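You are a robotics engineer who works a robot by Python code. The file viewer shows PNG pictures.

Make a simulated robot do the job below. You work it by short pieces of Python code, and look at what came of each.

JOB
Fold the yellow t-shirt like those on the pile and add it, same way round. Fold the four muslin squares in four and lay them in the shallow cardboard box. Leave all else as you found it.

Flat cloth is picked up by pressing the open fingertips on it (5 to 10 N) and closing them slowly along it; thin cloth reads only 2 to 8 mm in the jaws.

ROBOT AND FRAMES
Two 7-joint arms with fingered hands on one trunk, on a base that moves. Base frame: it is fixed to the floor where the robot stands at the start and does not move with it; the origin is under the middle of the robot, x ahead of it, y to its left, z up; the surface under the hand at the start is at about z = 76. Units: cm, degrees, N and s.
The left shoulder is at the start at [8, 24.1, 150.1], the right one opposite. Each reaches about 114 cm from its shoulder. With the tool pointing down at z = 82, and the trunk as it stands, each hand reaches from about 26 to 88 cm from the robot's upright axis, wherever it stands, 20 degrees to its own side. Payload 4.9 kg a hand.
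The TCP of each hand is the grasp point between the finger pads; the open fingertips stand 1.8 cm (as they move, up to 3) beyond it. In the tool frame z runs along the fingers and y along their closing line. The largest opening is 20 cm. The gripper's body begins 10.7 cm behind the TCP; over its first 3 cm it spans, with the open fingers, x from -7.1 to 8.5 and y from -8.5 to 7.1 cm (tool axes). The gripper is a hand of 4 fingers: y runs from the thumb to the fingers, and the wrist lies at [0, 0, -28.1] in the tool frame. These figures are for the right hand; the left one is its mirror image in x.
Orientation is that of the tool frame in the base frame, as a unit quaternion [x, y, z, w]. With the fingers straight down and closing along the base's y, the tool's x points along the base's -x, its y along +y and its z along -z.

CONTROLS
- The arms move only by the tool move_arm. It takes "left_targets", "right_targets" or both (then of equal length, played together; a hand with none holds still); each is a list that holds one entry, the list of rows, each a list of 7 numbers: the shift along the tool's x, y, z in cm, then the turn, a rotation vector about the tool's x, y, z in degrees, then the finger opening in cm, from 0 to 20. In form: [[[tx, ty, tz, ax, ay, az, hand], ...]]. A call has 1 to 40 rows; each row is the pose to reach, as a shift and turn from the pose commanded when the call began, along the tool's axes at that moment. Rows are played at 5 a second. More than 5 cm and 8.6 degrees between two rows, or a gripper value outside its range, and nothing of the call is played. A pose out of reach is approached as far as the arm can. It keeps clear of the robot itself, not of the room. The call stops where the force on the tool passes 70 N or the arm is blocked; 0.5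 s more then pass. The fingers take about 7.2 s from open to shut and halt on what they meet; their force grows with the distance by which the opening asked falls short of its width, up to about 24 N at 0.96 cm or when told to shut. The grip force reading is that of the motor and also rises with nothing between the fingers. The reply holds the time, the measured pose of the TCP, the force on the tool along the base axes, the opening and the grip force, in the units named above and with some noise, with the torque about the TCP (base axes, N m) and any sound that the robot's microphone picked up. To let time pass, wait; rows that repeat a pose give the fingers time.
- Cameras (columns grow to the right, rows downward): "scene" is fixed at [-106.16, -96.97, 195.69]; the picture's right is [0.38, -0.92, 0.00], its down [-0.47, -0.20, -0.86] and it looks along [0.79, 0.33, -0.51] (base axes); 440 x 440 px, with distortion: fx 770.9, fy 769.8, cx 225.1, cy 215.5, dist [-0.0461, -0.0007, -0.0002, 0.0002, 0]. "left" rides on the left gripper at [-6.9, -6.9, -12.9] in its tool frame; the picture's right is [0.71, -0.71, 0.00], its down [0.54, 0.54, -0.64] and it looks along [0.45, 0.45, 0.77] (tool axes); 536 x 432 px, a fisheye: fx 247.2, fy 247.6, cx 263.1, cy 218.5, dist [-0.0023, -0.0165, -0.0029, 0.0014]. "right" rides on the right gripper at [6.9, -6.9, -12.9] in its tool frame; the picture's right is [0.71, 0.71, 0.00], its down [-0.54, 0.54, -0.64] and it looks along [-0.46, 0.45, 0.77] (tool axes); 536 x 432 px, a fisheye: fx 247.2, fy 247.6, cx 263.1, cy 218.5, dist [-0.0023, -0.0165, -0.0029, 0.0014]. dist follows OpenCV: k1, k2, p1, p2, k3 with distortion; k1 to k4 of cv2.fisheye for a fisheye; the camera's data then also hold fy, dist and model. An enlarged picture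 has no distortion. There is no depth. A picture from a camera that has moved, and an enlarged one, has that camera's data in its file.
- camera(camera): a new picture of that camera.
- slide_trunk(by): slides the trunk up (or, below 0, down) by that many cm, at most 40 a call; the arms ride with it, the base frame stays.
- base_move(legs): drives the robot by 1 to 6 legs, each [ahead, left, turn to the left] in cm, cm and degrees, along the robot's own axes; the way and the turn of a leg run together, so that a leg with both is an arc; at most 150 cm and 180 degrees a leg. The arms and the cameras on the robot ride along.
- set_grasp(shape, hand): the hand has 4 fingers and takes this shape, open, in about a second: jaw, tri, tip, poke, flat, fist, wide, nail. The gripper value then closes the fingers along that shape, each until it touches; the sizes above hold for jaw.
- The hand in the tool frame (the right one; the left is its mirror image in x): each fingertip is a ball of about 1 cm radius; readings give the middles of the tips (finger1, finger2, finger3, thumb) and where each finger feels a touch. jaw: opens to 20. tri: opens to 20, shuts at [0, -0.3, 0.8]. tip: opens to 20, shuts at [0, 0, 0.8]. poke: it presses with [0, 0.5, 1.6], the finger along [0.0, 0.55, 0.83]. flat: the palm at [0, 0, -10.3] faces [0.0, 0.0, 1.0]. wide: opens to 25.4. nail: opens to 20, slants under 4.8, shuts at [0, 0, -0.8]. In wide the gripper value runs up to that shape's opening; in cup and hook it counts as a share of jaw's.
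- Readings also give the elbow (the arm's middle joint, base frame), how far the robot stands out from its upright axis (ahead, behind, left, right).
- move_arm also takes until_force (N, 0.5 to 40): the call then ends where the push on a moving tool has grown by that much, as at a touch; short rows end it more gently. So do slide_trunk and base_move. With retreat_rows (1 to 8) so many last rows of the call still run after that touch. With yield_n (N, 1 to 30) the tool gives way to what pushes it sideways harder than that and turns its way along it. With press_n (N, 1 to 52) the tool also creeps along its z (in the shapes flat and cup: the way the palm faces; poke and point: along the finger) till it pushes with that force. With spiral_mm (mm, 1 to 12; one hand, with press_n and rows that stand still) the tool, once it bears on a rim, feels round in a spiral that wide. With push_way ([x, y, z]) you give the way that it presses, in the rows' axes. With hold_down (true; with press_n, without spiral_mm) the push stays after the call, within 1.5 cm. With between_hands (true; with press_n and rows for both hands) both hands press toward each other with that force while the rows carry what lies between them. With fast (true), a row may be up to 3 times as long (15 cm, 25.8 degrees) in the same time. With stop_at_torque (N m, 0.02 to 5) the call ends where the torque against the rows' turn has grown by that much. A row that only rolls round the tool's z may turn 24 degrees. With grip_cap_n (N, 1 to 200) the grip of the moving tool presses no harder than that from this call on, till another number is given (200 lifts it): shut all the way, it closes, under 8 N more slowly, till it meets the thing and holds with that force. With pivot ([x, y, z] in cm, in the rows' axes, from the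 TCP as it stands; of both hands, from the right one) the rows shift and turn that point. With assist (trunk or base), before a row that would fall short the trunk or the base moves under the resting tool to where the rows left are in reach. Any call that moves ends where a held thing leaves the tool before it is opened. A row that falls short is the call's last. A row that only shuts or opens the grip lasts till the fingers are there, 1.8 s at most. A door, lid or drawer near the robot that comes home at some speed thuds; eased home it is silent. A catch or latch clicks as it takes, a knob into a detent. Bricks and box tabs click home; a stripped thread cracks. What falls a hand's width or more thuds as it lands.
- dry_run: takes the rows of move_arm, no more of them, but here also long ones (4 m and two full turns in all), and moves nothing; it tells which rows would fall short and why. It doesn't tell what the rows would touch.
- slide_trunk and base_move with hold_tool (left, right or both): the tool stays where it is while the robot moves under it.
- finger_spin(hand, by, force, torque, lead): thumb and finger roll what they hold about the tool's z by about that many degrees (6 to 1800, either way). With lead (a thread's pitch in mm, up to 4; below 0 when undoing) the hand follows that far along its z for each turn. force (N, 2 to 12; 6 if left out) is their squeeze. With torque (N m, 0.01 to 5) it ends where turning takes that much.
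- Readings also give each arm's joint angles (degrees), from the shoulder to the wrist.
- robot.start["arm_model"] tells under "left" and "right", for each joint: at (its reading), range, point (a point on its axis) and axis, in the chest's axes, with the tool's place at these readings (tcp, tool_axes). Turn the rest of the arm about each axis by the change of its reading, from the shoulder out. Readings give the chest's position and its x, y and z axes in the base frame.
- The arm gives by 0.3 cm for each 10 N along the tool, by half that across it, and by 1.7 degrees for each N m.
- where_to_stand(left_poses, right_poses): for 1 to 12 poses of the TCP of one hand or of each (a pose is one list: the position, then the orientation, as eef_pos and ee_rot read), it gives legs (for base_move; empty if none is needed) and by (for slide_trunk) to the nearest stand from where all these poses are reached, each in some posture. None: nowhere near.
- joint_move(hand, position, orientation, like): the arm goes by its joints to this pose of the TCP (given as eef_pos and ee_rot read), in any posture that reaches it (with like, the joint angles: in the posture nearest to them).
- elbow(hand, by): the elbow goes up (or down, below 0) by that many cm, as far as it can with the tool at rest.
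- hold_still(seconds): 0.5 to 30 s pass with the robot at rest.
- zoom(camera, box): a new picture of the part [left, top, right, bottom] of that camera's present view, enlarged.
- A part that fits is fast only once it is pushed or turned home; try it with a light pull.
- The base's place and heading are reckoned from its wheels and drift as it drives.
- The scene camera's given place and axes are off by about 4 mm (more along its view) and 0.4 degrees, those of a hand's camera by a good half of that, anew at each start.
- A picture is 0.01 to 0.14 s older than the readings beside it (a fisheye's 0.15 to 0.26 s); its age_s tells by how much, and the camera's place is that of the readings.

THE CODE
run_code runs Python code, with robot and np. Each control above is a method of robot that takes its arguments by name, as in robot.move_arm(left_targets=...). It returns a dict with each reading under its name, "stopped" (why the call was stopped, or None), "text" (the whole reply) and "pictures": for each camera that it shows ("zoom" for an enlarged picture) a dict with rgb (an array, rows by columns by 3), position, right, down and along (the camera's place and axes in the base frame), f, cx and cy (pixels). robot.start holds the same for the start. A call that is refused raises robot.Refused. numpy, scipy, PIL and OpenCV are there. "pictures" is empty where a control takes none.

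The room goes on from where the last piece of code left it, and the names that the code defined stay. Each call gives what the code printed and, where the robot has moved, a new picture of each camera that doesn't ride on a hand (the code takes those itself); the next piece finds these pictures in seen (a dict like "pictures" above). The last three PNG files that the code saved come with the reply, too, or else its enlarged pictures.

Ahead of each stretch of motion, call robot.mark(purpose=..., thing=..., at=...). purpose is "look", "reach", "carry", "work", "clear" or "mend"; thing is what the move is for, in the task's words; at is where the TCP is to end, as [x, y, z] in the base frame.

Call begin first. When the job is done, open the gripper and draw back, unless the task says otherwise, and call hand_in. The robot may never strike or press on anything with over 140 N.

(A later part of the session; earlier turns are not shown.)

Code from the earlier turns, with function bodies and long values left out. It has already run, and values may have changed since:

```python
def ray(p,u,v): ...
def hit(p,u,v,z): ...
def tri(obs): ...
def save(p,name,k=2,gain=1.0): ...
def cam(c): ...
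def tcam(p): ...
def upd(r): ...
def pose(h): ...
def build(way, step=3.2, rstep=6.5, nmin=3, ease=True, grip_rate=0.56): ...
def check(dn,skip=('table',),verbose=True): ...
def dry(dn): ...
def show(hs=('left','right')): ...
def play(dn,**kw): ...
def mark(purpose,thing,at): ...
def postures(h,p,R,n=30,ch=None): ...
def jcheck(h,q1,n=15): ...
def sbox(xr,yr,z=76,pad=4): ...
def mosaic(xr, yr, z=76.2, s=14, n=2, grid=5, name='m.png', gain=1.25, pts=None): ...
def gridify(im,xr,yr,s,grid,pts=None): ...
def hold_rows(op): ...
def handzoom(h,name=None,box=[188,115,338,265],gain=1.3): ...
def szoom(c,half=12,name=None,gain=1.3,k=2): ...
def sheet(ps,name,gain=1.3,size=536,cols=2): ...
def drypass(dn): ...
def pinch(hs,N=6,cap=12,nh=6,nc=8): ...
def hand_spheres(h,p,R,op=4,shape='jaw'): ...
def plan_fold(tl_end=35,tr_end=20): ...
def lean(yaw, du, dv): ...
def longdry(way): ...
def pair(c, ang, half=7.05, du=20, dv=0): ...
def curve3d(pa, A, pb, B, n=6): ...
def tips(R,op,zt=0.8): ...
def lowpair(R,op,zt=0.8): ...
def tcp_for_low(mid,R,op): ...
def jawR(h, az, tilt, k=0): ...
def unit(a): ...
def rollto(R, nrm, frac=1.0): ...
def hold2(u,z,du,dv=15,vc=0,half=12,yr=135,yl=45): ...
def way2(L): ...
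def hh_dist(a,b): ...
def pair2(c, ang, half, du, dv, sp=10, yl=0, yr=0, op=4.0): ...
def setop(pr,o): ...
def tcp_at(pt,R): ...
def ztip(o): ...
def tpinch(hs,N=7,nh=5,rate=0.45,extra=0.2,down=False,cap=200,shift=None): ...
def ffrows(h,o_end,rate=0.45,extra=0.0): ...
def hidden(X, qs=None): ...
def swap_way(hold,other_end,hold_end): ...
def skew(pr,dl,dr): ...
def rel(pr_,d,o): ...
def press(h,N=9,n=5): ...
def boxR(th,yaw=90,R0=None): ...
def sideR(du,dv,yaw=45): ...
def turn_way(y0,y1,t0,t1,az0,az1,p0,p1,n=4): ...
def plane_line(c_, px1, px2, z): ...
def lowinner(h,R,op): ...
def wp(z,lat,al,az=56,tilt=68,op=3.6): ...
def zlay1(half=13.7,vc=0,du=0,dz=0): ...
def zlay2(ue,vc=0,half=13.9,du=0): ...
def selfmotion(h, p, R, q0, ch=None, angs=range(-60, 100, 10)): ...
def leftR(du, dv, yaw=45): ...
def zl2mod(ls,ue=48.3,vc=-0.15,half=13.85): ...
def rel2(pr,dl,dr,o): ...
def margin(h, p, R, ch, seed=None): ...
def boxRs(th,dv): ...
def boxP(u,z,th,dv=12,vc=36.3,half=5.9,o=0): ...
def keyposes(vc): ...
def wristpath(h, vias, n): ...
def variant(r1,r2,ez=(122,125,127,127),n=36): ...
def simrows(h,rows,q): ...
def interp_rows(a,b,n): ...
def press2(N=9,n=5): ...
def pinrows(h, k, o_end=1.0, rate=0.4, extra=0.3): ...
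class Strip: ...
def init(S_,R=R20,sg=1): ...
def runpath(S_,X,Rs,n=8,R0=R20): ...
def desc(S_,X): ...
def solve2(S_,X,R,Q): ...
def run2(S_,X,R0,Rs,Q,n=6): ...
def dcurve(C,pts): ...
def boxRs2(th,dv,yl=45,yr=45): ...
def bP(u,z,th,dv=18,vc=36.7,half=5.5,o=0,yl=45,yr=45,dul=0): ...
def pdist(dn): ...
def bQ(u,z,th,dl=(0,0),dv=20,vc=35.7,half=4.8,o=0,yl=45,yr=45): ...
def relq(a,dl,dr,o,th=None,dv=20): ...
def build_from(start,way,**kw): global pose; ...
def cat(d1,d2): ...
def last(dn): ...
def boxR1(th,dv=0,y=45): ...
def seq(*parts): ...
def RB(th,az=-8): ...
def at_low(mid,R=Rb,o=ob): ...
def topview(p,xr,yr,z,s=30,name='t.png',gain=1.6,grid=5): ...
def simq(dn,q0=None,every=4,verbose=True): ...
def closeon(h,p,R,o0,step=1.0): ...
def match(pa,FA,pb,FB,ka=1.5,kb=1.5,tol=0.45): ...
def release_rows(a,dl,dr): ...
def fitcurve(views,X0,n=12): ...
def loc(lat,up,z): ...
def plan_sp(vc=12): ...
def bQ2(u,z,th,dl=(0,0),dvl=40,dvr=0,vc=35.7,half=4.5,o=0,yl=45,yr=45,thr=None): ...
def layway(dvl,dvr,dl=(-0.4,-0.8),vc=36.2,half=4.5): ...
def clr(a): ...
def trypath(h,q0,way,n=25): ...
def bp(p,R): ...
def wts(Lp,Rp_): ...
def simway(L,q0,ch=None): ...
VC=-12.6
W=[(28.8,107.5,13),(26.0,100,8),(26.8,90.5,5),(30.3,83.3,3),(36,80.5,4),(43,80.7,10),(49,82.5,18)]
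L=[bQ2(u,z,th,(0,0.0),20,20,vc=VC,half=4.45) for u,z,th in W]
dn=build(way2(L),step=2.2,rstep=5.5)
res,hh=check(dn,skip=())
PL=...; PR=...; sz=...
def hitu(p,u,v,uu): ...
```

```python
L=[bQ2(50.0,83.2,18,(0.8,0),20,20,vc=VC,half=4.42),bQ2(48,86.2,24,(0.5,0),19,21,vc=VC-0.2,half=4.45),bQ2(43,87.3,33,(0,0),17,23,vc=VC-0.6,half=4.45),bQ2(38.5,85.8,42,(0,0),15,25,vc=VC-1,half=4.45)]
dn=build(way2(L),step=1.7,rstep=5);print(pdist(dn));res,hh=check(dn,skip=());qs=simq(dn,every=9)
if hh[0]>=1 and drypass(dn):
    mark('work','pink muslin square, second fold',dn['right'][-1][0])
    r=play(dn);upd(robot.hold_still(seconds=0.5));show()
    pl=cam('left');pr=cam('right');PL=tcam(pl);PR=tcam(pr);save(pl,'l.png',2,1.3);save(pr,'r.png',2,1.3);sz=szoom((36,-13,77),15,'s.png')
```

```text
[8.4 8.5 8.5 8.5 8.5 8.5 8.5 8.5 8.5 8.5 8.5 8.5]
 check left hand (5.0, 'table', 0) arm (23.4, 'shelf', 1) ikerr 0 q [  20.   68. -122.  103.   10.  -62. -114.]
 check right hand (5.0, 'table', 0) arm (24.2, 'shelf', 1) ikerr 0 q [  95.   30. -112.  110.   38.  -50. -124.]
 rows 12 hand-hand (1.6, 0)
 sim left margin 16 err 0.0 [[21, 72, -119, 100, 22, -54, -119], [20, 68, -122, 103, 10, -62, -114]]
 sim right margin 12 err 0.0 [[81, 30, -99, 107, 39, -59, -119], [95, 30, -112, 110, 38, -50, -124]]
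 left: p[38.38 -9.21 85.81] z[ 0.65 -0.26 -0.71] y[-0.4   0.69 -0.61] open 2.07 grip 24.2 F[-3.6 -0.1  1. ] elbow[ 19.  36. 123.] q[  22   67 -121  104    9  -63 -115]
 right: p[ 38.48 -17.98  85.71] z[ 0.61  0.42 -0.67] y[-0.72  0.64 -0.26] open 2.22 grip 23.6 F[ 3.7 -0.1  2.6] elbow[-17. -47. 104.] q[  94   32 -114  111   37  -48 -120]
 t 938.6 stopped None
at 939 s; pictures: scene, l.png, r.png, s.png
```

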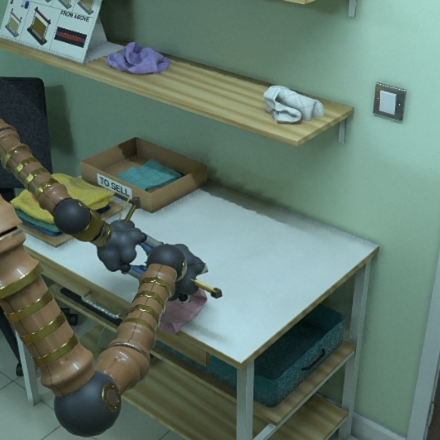

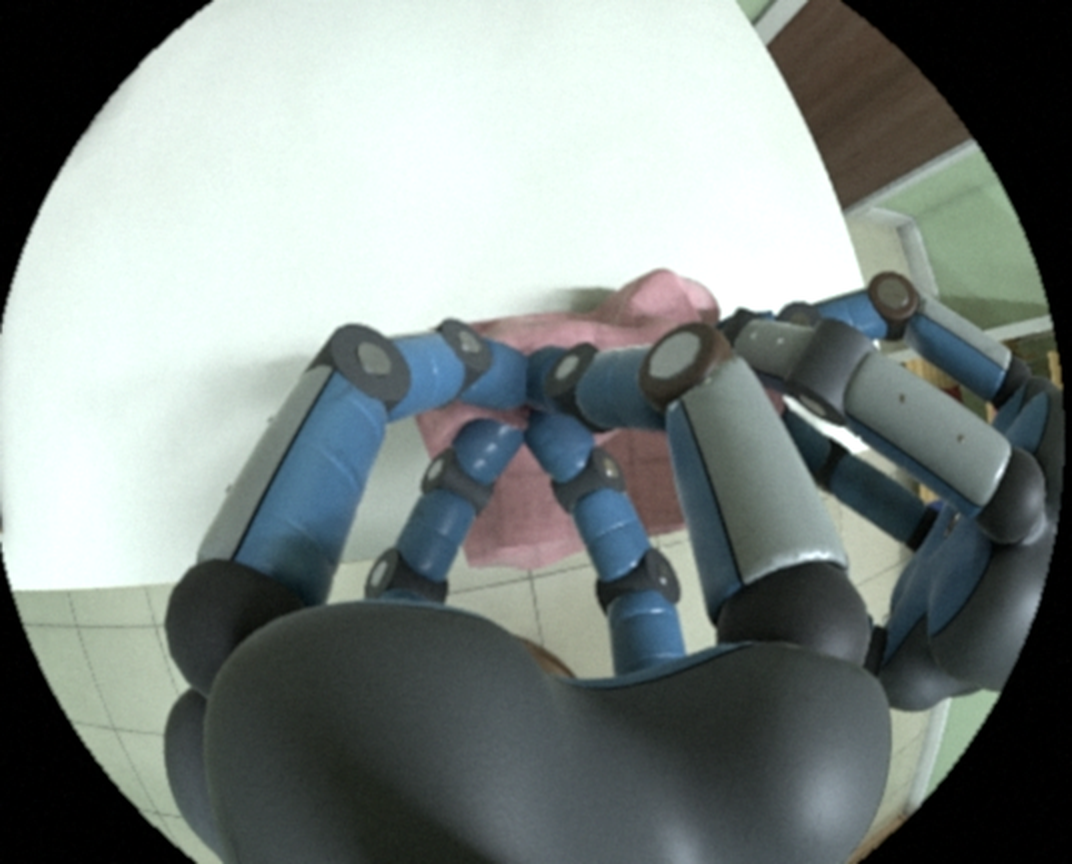

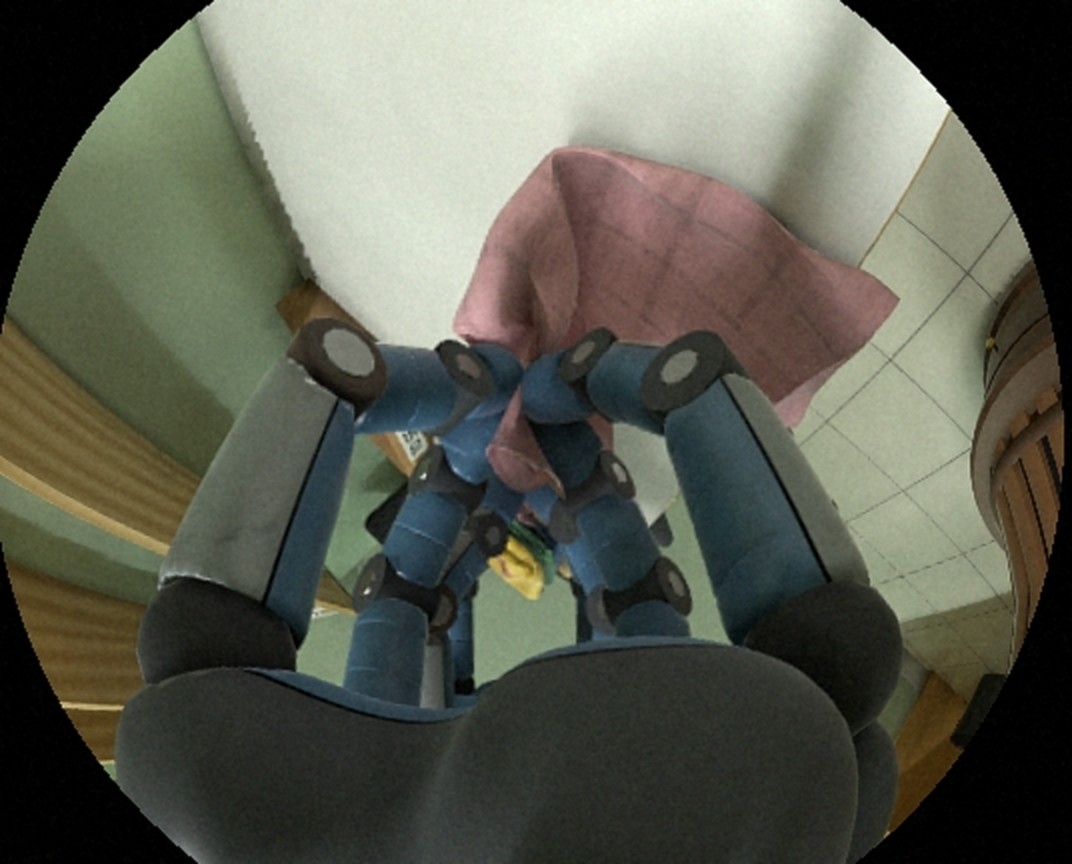

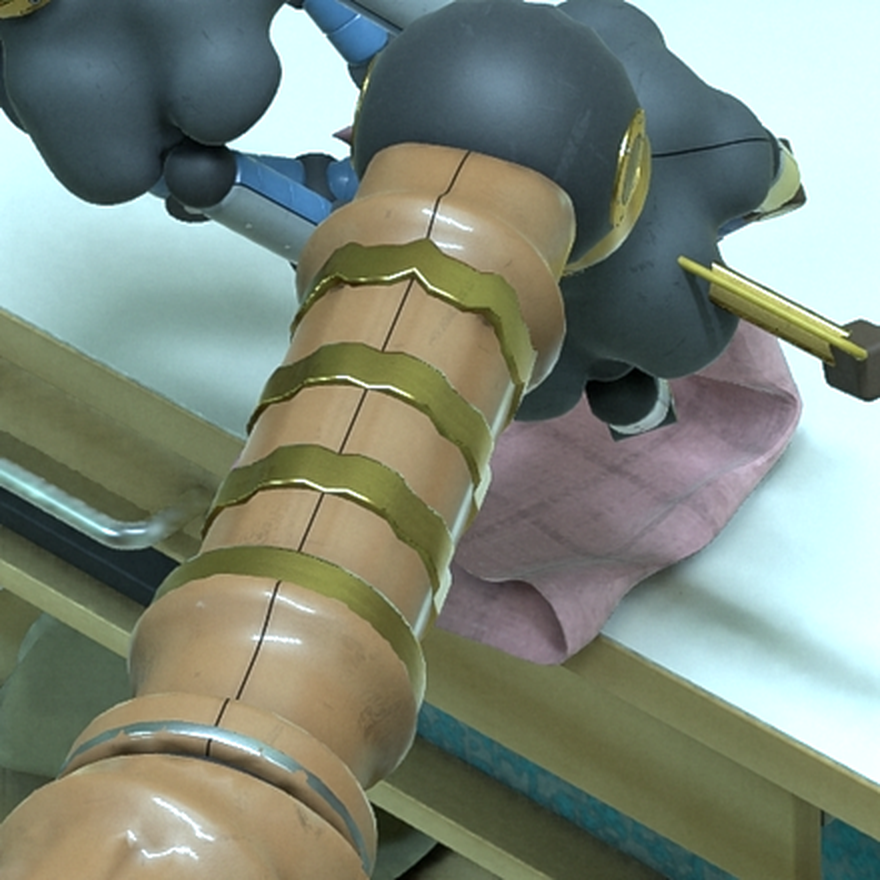

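```python
print('crease top',tri([(PR,898/2,298/2),(sz,540/2,588/2)]),tri([(PR,898/2,298/2),(sz,565/2,655/2)]))
print('hem corner',tri([(PR,793/2,428/2),(PL,470/2,565/2)]))
print('far crease',tri([(PR,560/2,150/2),(sz,802/2,405/2)]))
topview(PR,(24,50),(-28,0),76.5,s=28,name='t1.png',gain=1.5,grid=5)
topview(PL,(24,50),(-28,0),76.5,s=28,name='t2.png',gain=1.5,grid=5)
```

```text
crease top (array([ 30.69, -23.16,  78.24]), [1.0, 1.0]) (array([ 30.64, -23.18,  76.35]), [0.03, 0.03])
hem corner (array([29.9 , -7.1 , 70.62]), [0.67, 0.67])
far crease (array([ 42.52, -23.3 ,  79.55]), [0.1, 0.1])
at 939 s; pictures: t1.png, t2.png
```

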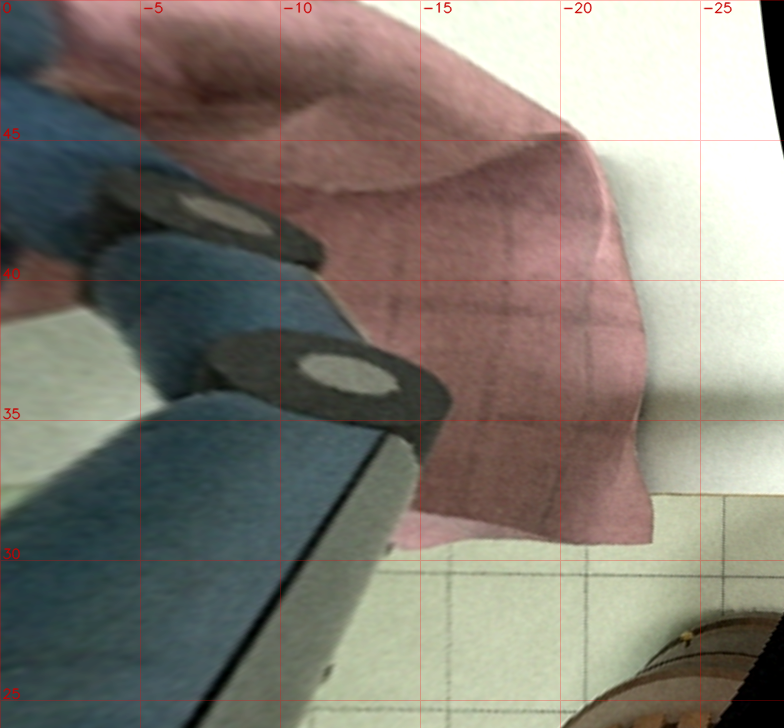

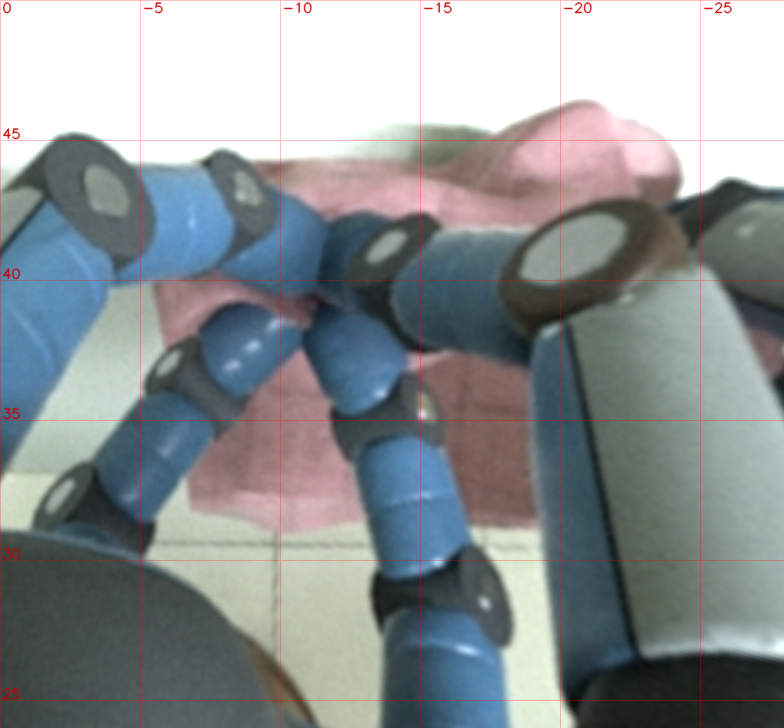

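```python
zl=handzoom('left','zl.png',box=[220,230,320,310],gain=1.5)
zr=handzoom('right','zr.png',box=[365,130,465,230],gain=1.5)
print(np.round(zl['position'],1),np.round(zr['position'],1))
```

```text
[ 37.3  -6.  101.6] [ 33.3 -32.3  91.2]
at 939 s; pictures: zl.png, zr.png
```

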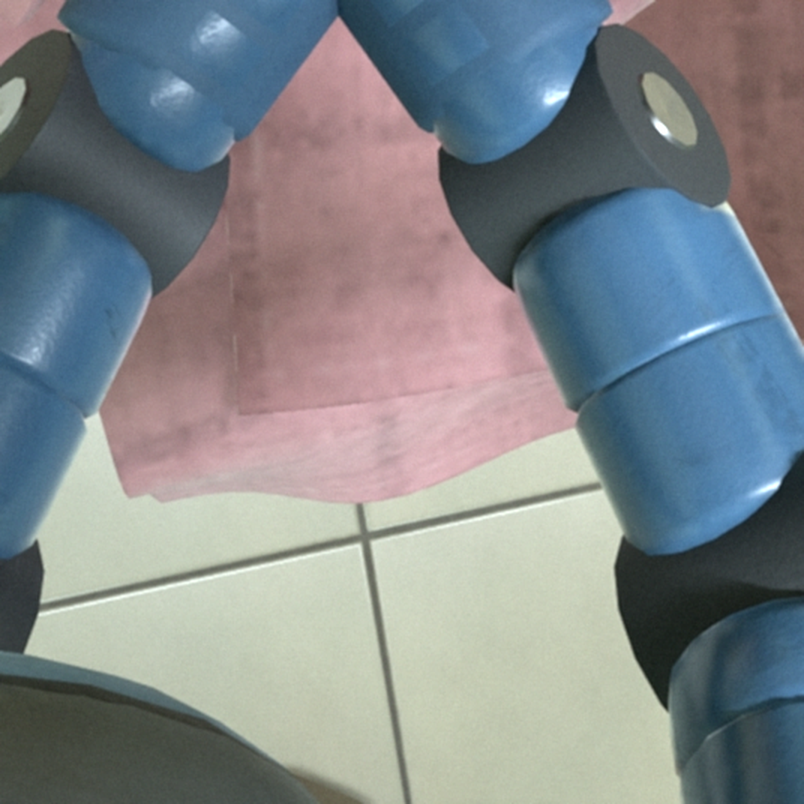

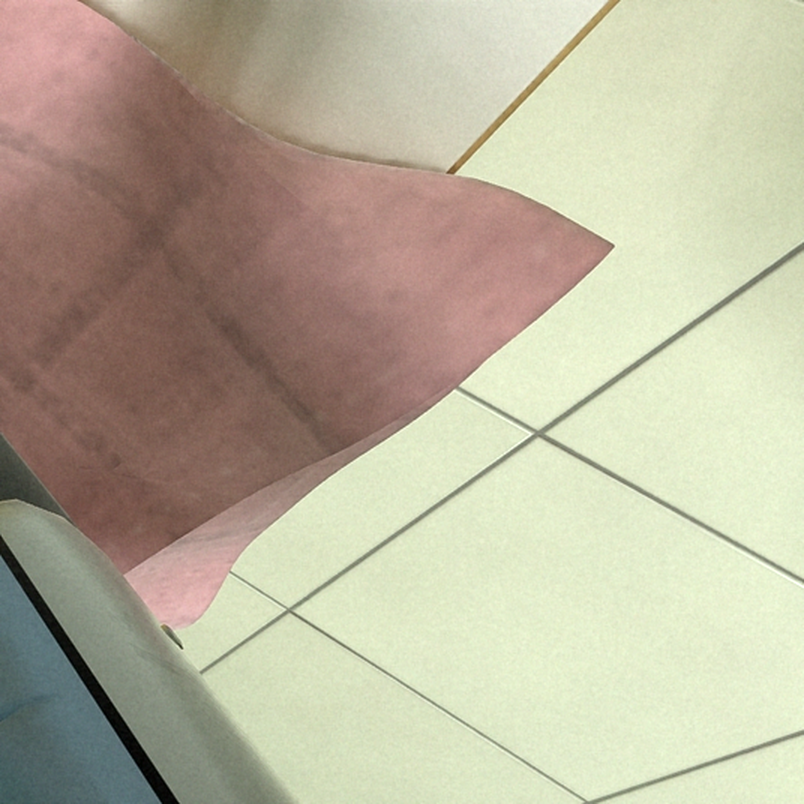

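```python
print('inner corner',hit(zl,240/1.5,413/1.5,77).round(1),'outer',hit(zl,128/1.5,497/1.5,75).round(1))
p,R=pose('right');ez=R.apply([0,0,1]);ed=R.apply([.707,-.707,0])
dn={'right':[(p+0.15*i*ed,R,o) for i,o in enumerate([2.4,2.9,3.5,4.1,4.7,5.2])]}
res,hh=check(dn,skip=())
if hh[0]>=0.9:
    mark('mend','pink muslin square, bunched crease corner',dn['right'][-1][0])
    r=play(dn);upd(robot.hold_still(seconds=0.6));show()
    pl=cam('left');pr=cam('right');PL=tcam(pl);PR=tcam(pr);save(pl,'l.png',2,1.3);save(pr,'r.png',2,1.3);sz=szoom((38,-16,80),13,'s.png')
```

```text
inner corner [32.6 -8.5 77. ] outer [31.4 -6.9 75. ]
 check right hand (5.4, 'table', 5) arm (26.4, 'table', 5) ikerr 0 q [  93.   33. -112.  109.   39.  -47. -121.]
 rows 6 hand-hand (1.3, 0)
 left: p[38.42 -9.14 85.78] z[ 0.65 -0.25 -0.72] y[-0.4   0.68 -0.61] open 2.07 grip 24.1 F[-2.2  2.   0.5] elbow[ 19.  36. 123.] q[  22   67 -121  104    9  -63 -115]
 right: p[ 38.7  -18.71  85.51] z[ 0.61  0.42 -0.67] y[-0.72  0.64 -0.25] open 5.28 grip 0.1 F[ 2.8 -0.   2.2] elbow[-17. -47. 104.] q[  93   33 -113  110   38  -48 -121]
 t 941.1 stopped None
at 941 s; pictures: scene, l.png, r.png, s.png
```

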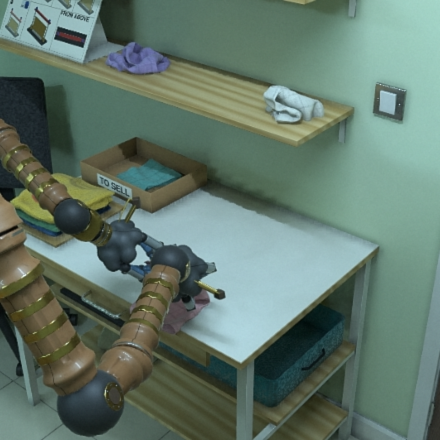

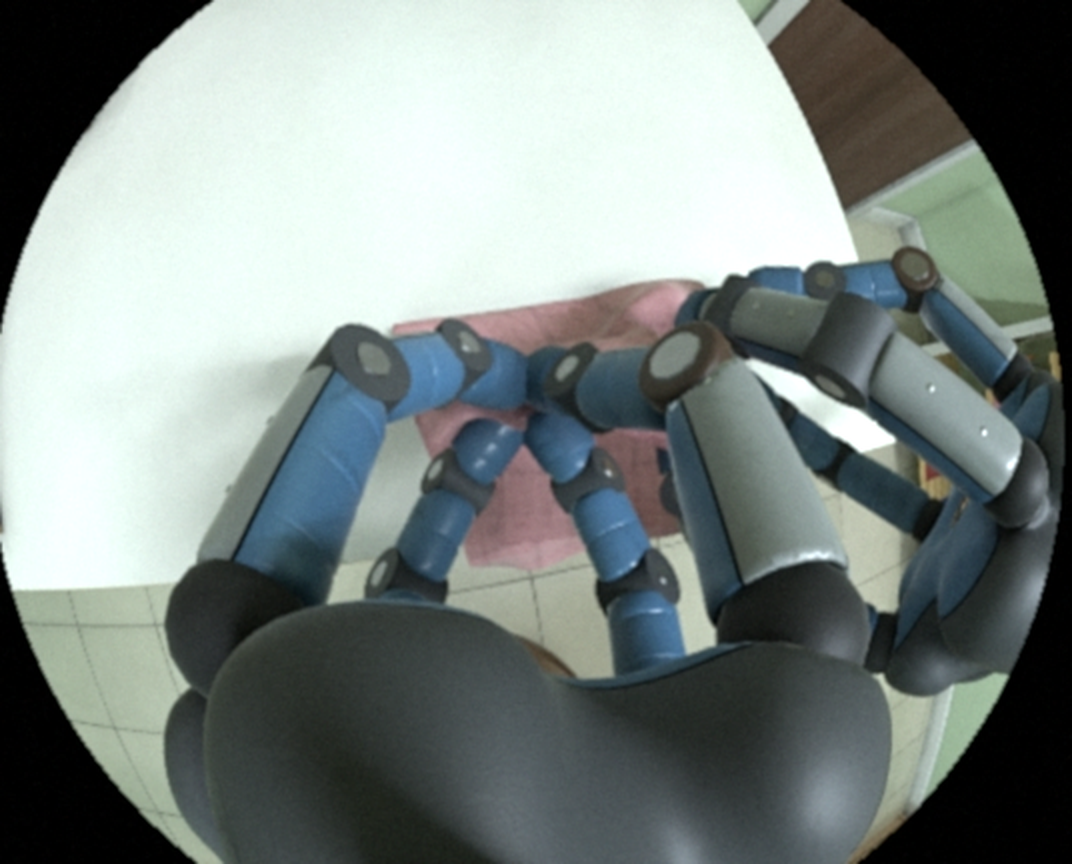

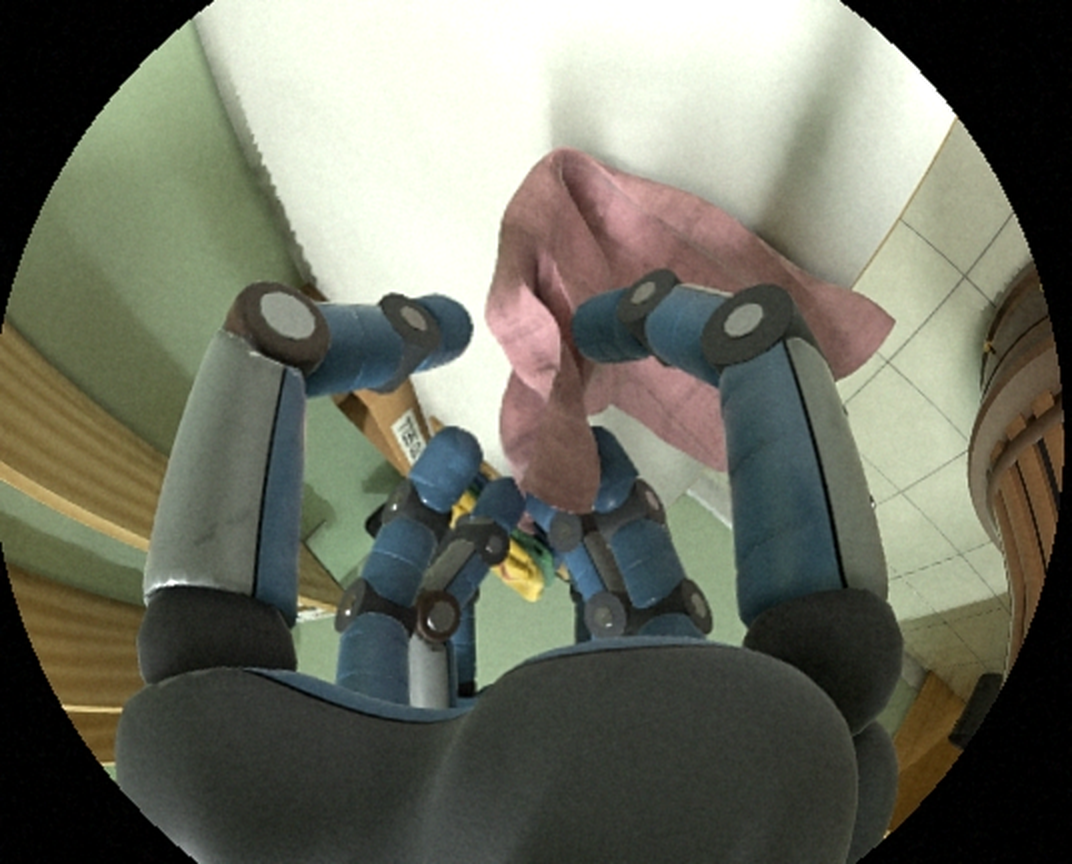

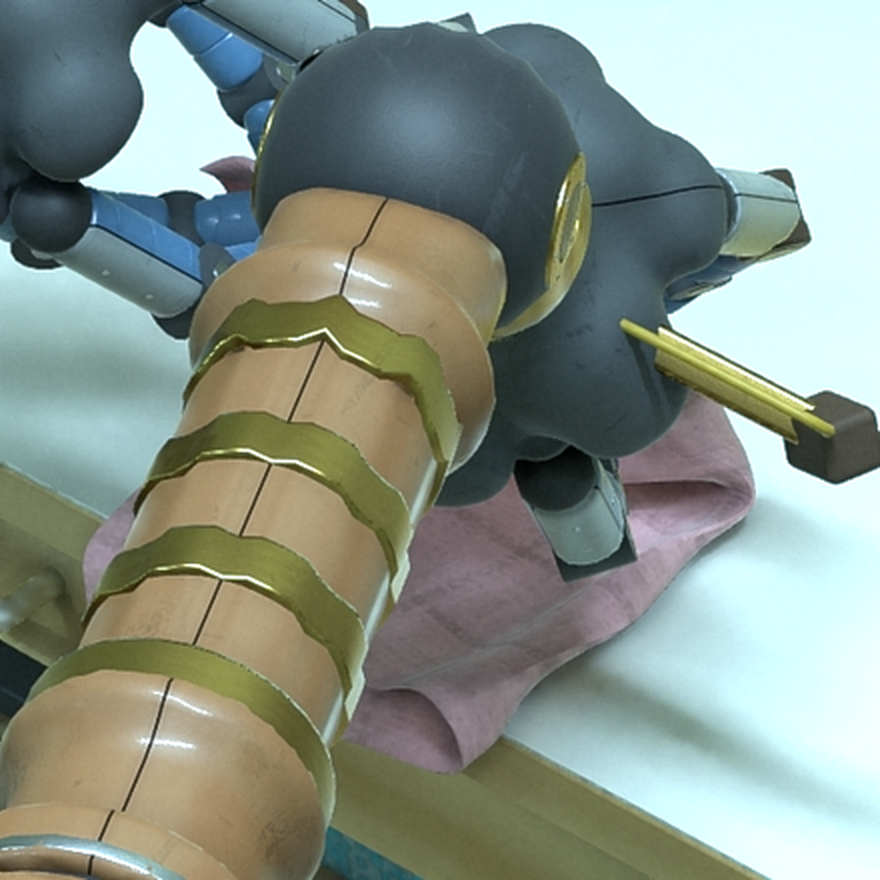

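```python
zr=handzoom('right','zr.png',box=[205,110,355,270],gain=1.5)
zl=handzoom('left','zl.png',box=[180,110,380,290],gain=1.3)
```

```text
at 941 s; pictures: zr.png, zl.png
```

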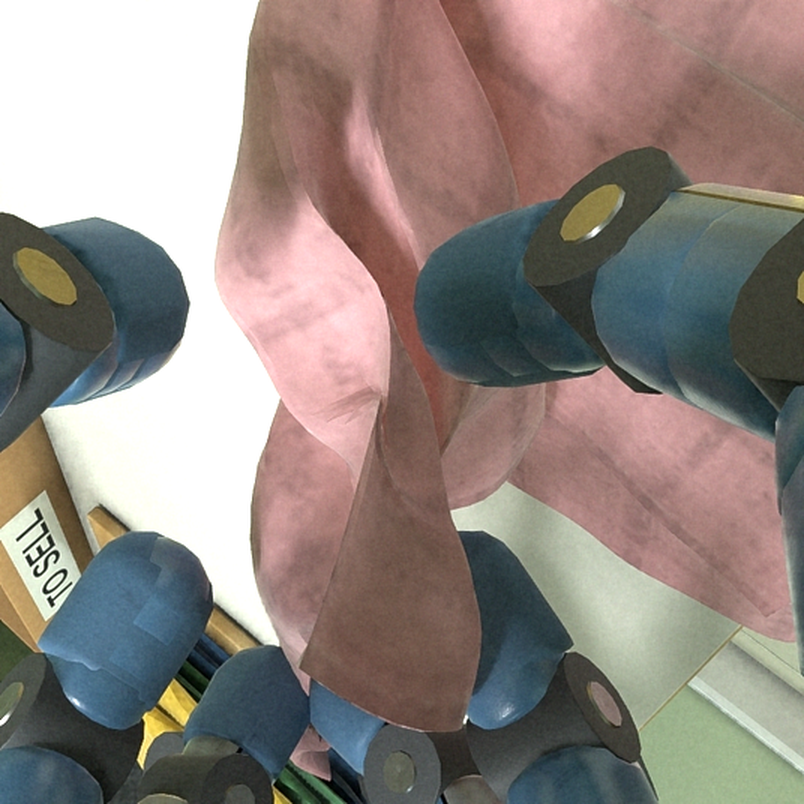

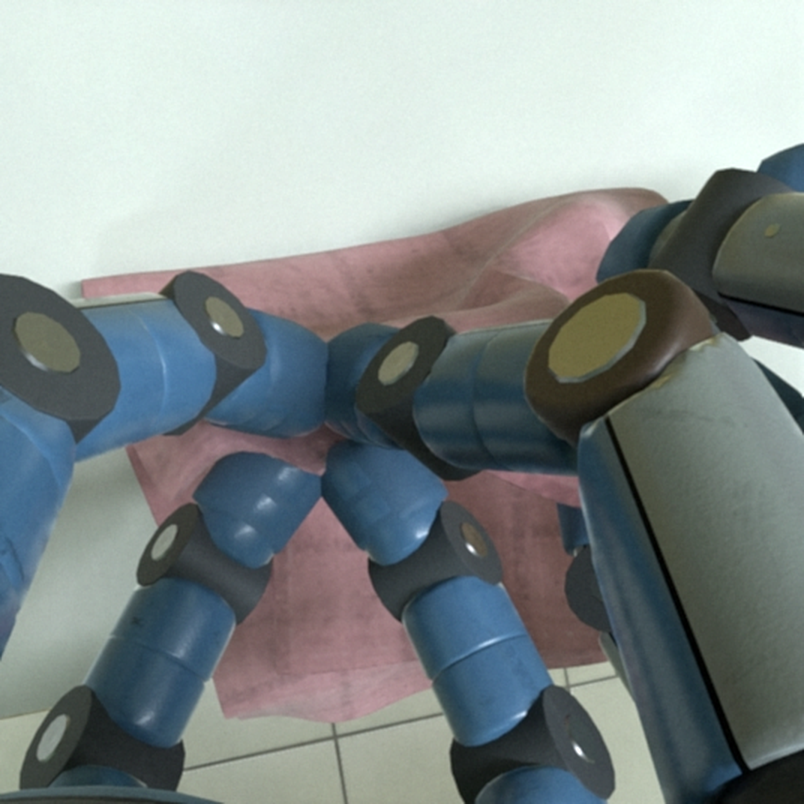

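```python
p,R=pose('right');ez=R.apply([0,0,1]);pL,RL=pose('left')
def RLq(th,dv=20): return bQ2(0,0,th,dvl=dv)[0][1]
way={'left':[(pL+[0.8,0.3,0.6],RLq(40,15),0),((44,-8.3,87),RLq(32,16),0),((50.5,-8,84.5),RLq(22,18),0),((55.3,-8,80),RLq(15,20),0)],
     'right':[(p-4.2*ez+[0,-0.5,0],R,5.4),((35,-25,92),jawR('right',40,46,0),5.5),((37,-28,95),jawR('right',48,42,0),5.5),((39,-29,96),jawR('right',55,38,0),5.5)]}
dn=build(way,step=2.0,rstep=5);res,hh=check(dn,skip=());qs=simq(dn,every=9)
print([hidden((uu,vv,77),qs) for uu in (33,45,57) for vv in (-7,-22)])
if hh[0]>=1 and drypass(dn):
    mark('mend','pink muslin square, lay the strip flat',dn['left'][-1][0])
    r=play(dn);upd(robot.hold_still(seconds=0.5));show()
    pl=cam('left');pr=cam('right');PL=tcam(pl);PR=tcam(pr);save(pl,'l.png',2,1.3);save(pr,'r.png',2,1.3);sz=szoom((44,-14,77),18,'s.png')
```

```text
check left hand (2.3, 'table', 16) arm (18.3, 'shelf', 16) ikerr 4.9 q [   7.   70. -113.   52.   90.  -36. -171.]
 check right hand (6.1, 'table', 0) arm (27.4, 'table', 0) ikerr 0 q [  78.   68. -105.  107.   81.  -48. -163.]
 rows 17 hand-hand (2.6, 0)
 sim left margin 1 err 4.9 [[20, 74, -117, 95, 32, -50, -125], [7, 70, -113, 52, 90, -36, -171]]
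 sim right margin 9 err 0.0 [[91, 54, -114, 117, 53, -43, -143], [78, 68, -105, 107, 81, -48, -163]]
[-2.0, -3.2, -4.3, -4.3, -1.4, -0.8]
DRY: left hand would fall short: row 16, 17 (row 16: joint 7 at its end (1 is at the shoulder); short by 0.8 cm and 1.0 degrees; another posture of the arm reaches the last pose; with assist the robot looks for a place from which the rows are in reach)
left fingertips at the last pose, as now bent (base frame): [[52.0, -23.1, 79.8], [50.3, -22.5, 79.1], [49.8, -23.9, 79.7], [51.4, -24.4, 80.1]]
right fingertips at the last pose, as now bent (base frame): [[29.7, -41.7, 93.8], [26.6, -37.7, 93.8], [29.7, -35.2, 96.9], [32.9, -39.2, 96.9]]
at 941 s; pictures: scene
```

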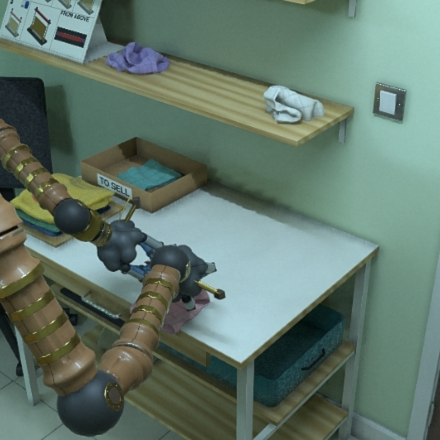

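```python
for dv,th in [(5,22),(0,18),(10,26)]:
  for pk,Rk in [((33,-27,92),jawR('right',40,48,0)),((30,-30,90),jawR('right',45,50,0)),((42,-30,92),jawR('right',45,45,0))]:
    pk=np.array(pk)
    way={'left':[(pL+[0.8,0.3,0.6],RLq(40,15),0),((44,-8.3,87),RLq(34,12),0),((50.5,-8,84.5),RLq(th+5,dv+2),0),((55.3,-8,80),RLq(th,dv),0)],
     'right':[(p-4.2*ez+[0,-0.5,0],R,5.4),((p-4.2*ez)*0.4+pk*0.6,Rk,5.5),(pk,Rk,5.5),(pk,Rk,5.5)]}
    dn=build(way,step=2.0,rstep=5);print(dv,th,pk,check(dn,skip=(),verbose=False)[1]);qs=simq(dn,every=99)
    print([hidden((uu,vv,77),qs) for uu in (33,45,57) for vv in (-7,-22)])
```

```text
5 22 [ 33 -27  92] (2.6, 0)
 sim left margin 17 err 0.0 [[3, 70, -113, 55, 63, -47, -155]]
 sim right margin 9 err 0.0 [[95, 57, -118, 118, 56, -37, -145]]
[1.0, -2.2, -1.6, 1.9, -2.2, 6.0]
5 22 [ 30 -30  90] (2.6, 0)
 sim left margin 17 err 0.0 [[3, 70, -113, 55, 63, -47, -155]]
 sim right margin 9 err 0.0 [[96, 65, -124, 115, 74, -26, -163]]
[0.9, -4.0, 2.1, -1.6, 2.2, 3.6]
5 22 [ 42 -30  92] (2.6, 0)
 sim left margin 17 err 0.0 [[3, 70, -113, 55, 63, -47, -155]]
 sim right margin 9 err 0.0 [[81, 59, -106, 103, 74, -40, -160]]
[-3.5, -4.2, 0.9, -3.8, 0.3, -0.9]
0 18 [ 33 -27  92] (2.6, 0)
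 sim left margin 11 err 0.0 [[-2, 70, -110, 48, 69, -53, -161]]
 sim right margin 9 err 0.0 [[95, 57, -118, 118, 56, -37, -145]]
[1.0, -2.2, -1.6, 1.9, -2.2, 6.0]
0 18 [ 30 -30  90] (2.6, 0)
 sim left margin 11 err 0.0 [[-2, 70, -110, 48, 69, -53, -161]]
 sim right margin 9 err 0.0 [[96, 65, -124, 115, 74, -26, -163]]
[0.9, -4.0, 2.1, -1.6, 2.2, 3.6]
0 18 [ 42 -30  92] (2.6, 0)
 sim left margin 11 err 0.0 [[-2, 70, -110, 48, 69, -53, -161]]
 sim right margin 9 err 0.0 [[81, 59, -106, 103, 74, -40, -160]]
[-3.5, -4.2, 0.9, -3.8, 0.3, -0.9]
10 26 [ 33 -27  92] (2.6, 0)
 sim left margin 23 err 0.0 [[6, 71, -116, 61, 57, -40, -149]]
 sim right margin 9 err 0.0 [[95, 57, -118, 118, 56, -37, -145]]
[1.0, -2.2, -1.6, 1.9, -2.2, 6.0]
10 26 [ 30 -30  90] (2.6, 0)
 sim left margin 23 err 0.0 [[6, 71, -116, 61, 57, -40, -149]]
 sim right margin 9 err 0.0 [[96, 65, -124, 115, 74, -26, -163]]
[0.9, -4.0, 2.1, -1.6, 2.2, 3.6]
10 26 [ 42 -30  92] (2.6, 0)
 sim left margin 23 err 0.0 [[6, 71, -116, 61, 57, -40, -149]]
 sim right margin 9 err 0.0 [[81, 59, -106, 103, 74, -40, -160]]
[-3.5, -4.2, 0.9, -3.8, 0.3, -0.9]
at 941 s; pictures: none, as the robot has not moved
```

```python
pk=np.array((32,-28,92));Rk=jawR('right',42,48,0)
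way={'left':[(pL+[0.8,0.3,0.6],RLq(40,15),0),((44,-8.3,87),RLq(34,12),0),((50.5,-8,84.5),RLq(27,10),0),((55.3,-8,80),RLq(22,8),0)],
     'right':[(p-4.2*ez+[0,-0.5,0],R,5.4),((p-4.2*ez)*0.4+pk*0.6,Rk,5.5),(pk,Rk,5.5),(pk,Rk,5.5)]}
dn=build(way,step=2.0,rstep=5);res,hh=check(dn,skip=())
if hh[0]>=1 and drypass(dn):
    mark('mend','pink muslin square, lay the strip flat',dn['left'][-1][0])
    r=play(dn);upd(robot.hold_still(seconds=0.5));show()
    pl=cam('left');pr=cam('right');PL=tcam(pl);PR=tcam(pr);save(pl,'l.png',2,1.3);save(pr,'r.png',2,1.3);sz=szoom((44,-14,77),18,'s.png')
```

```text
check left hand (2.4, 'table', 17) arm (21.6, 'shelf', 17) ikerr 0 q [   4.   71. -114.   57.   65.  -43. -156.]
 check right hand (6.1, 'table', 0) arm (27.3, 'table', 0) ikerr 0 q [  95.   60. -119.  118.   61.  -35. -150.]
 rows 18 hand-hand (2.6, 0)
 left: p[55.28 -8.02 79.9 ] z[ 0.37 -0.14 -0.92] y[-0.62  0.7  -0.36] open 2.07 grip 24.1 F[-1.6  0.5  0.9] elbow[ 22.  25. 127.] q[   6   71 -113   59   64  -43 -155]
 right: p[ 32.01 -28.06  92.04] z[ 0.55  0.5  -0.67] y[-0.83  0.21 -0.52] open 5.46 grip 0.1 F[ 1.9 -0.2  0.8] elbow[-17. -64. 122.] q[  92   66 -122  119   58  -29 -142]
 t 945.8 stopped None
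at 946 s; pictures: scene, l.png, r.png, s.png
```

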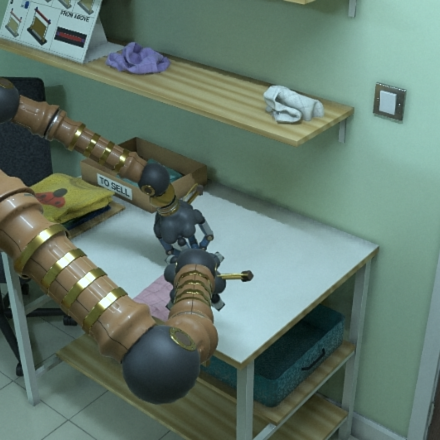

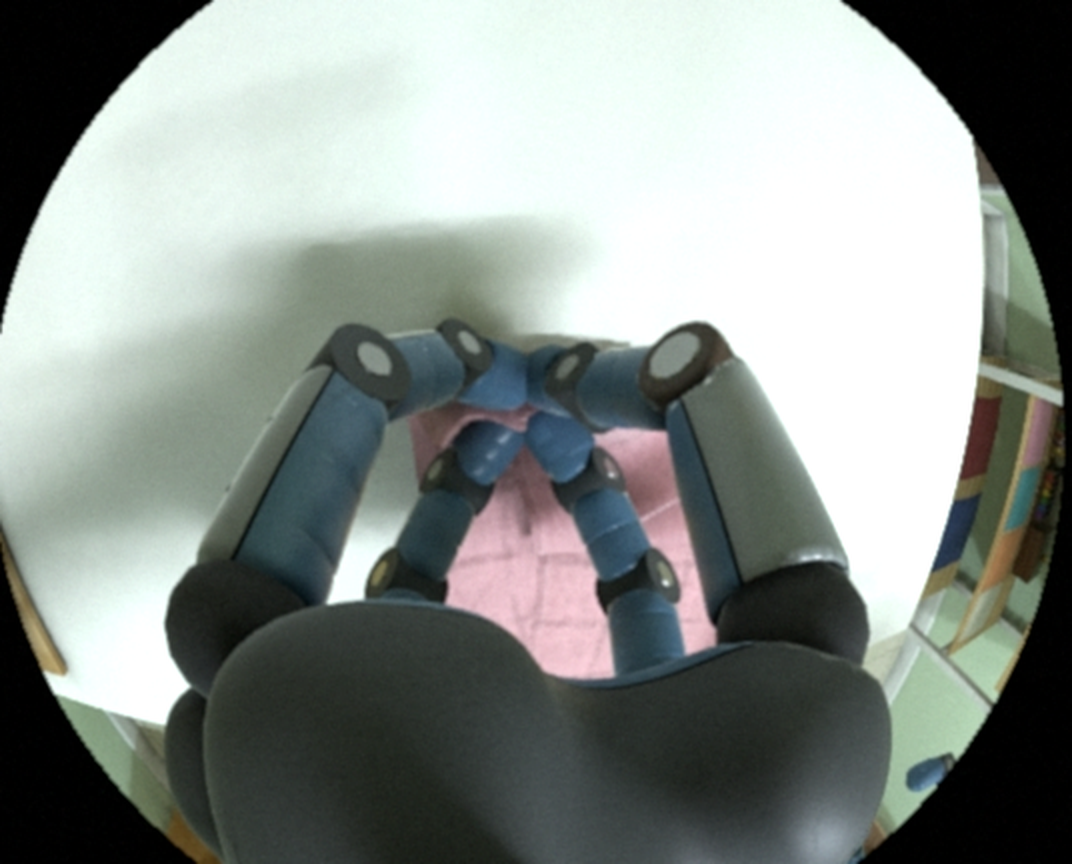

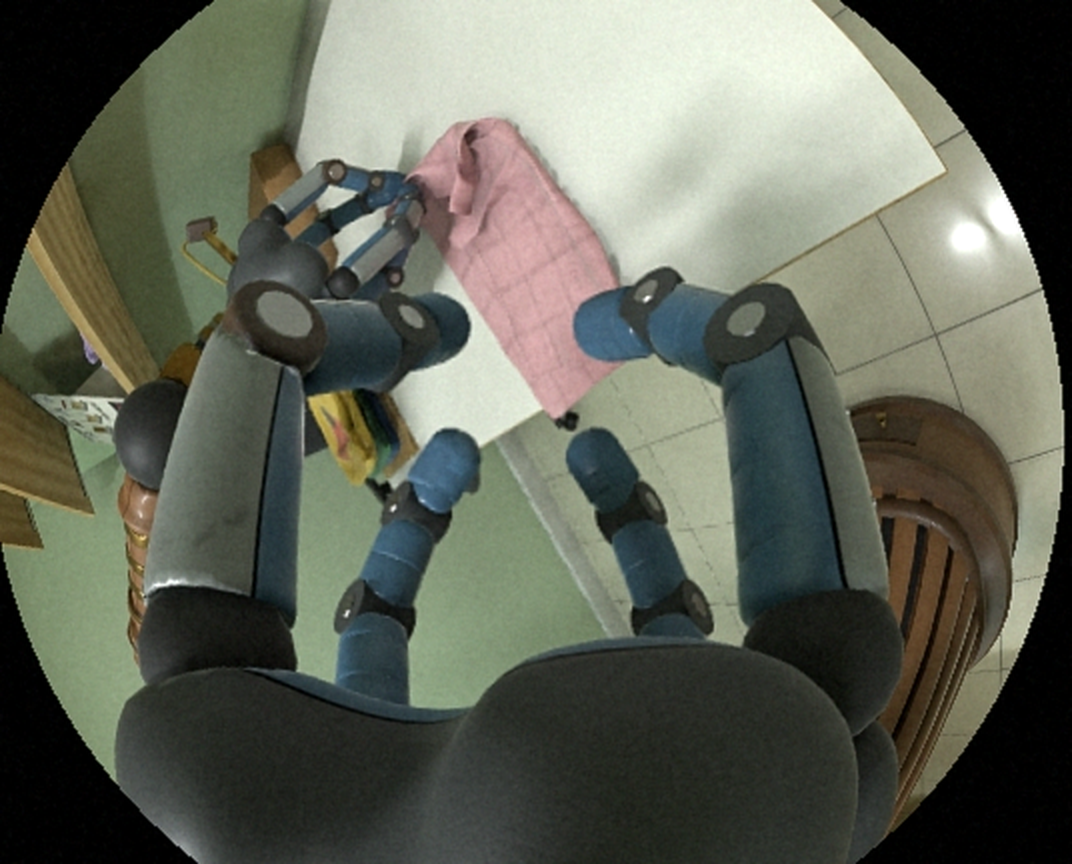

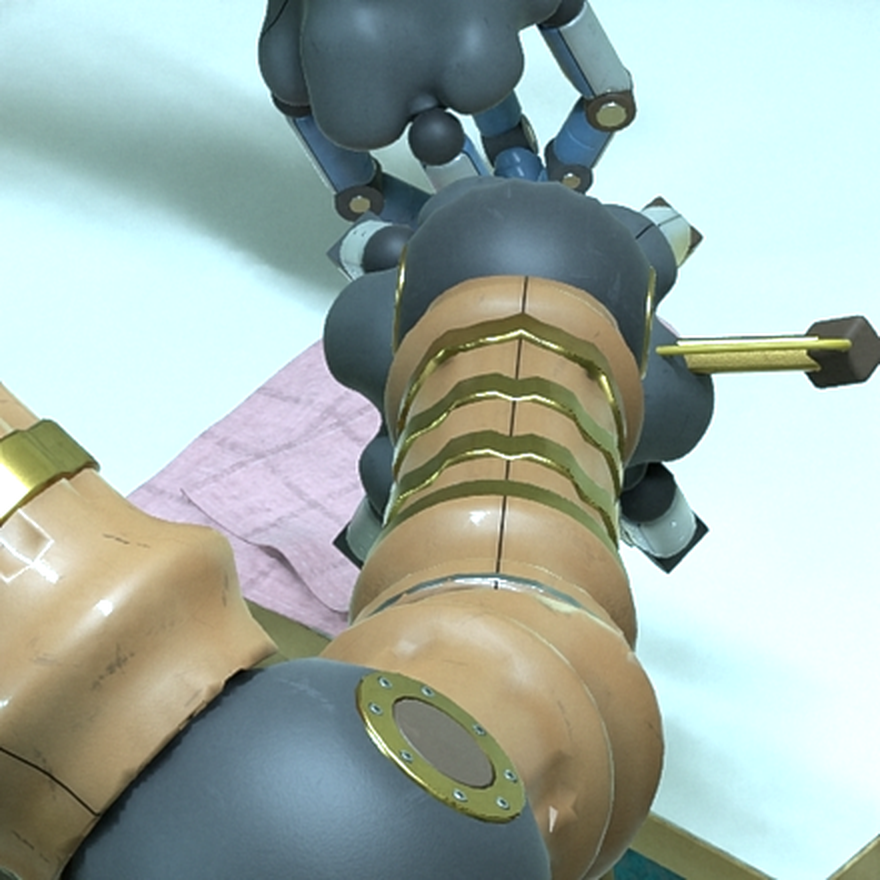

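```python
zr=handzoom('right','zr.png',box=[180,45,345,220],gain=1.25)
topview(zr,(26,64),(-28,2),76.8,s=25,name='t1.png',gain=1.25,grid=5)
zr2=handzoom('right','zr2.png',box=[195,50,275,135],gain=1.25)
```

```text
at 946 s; pictures: zr.png, t1.png, zr2.png
```

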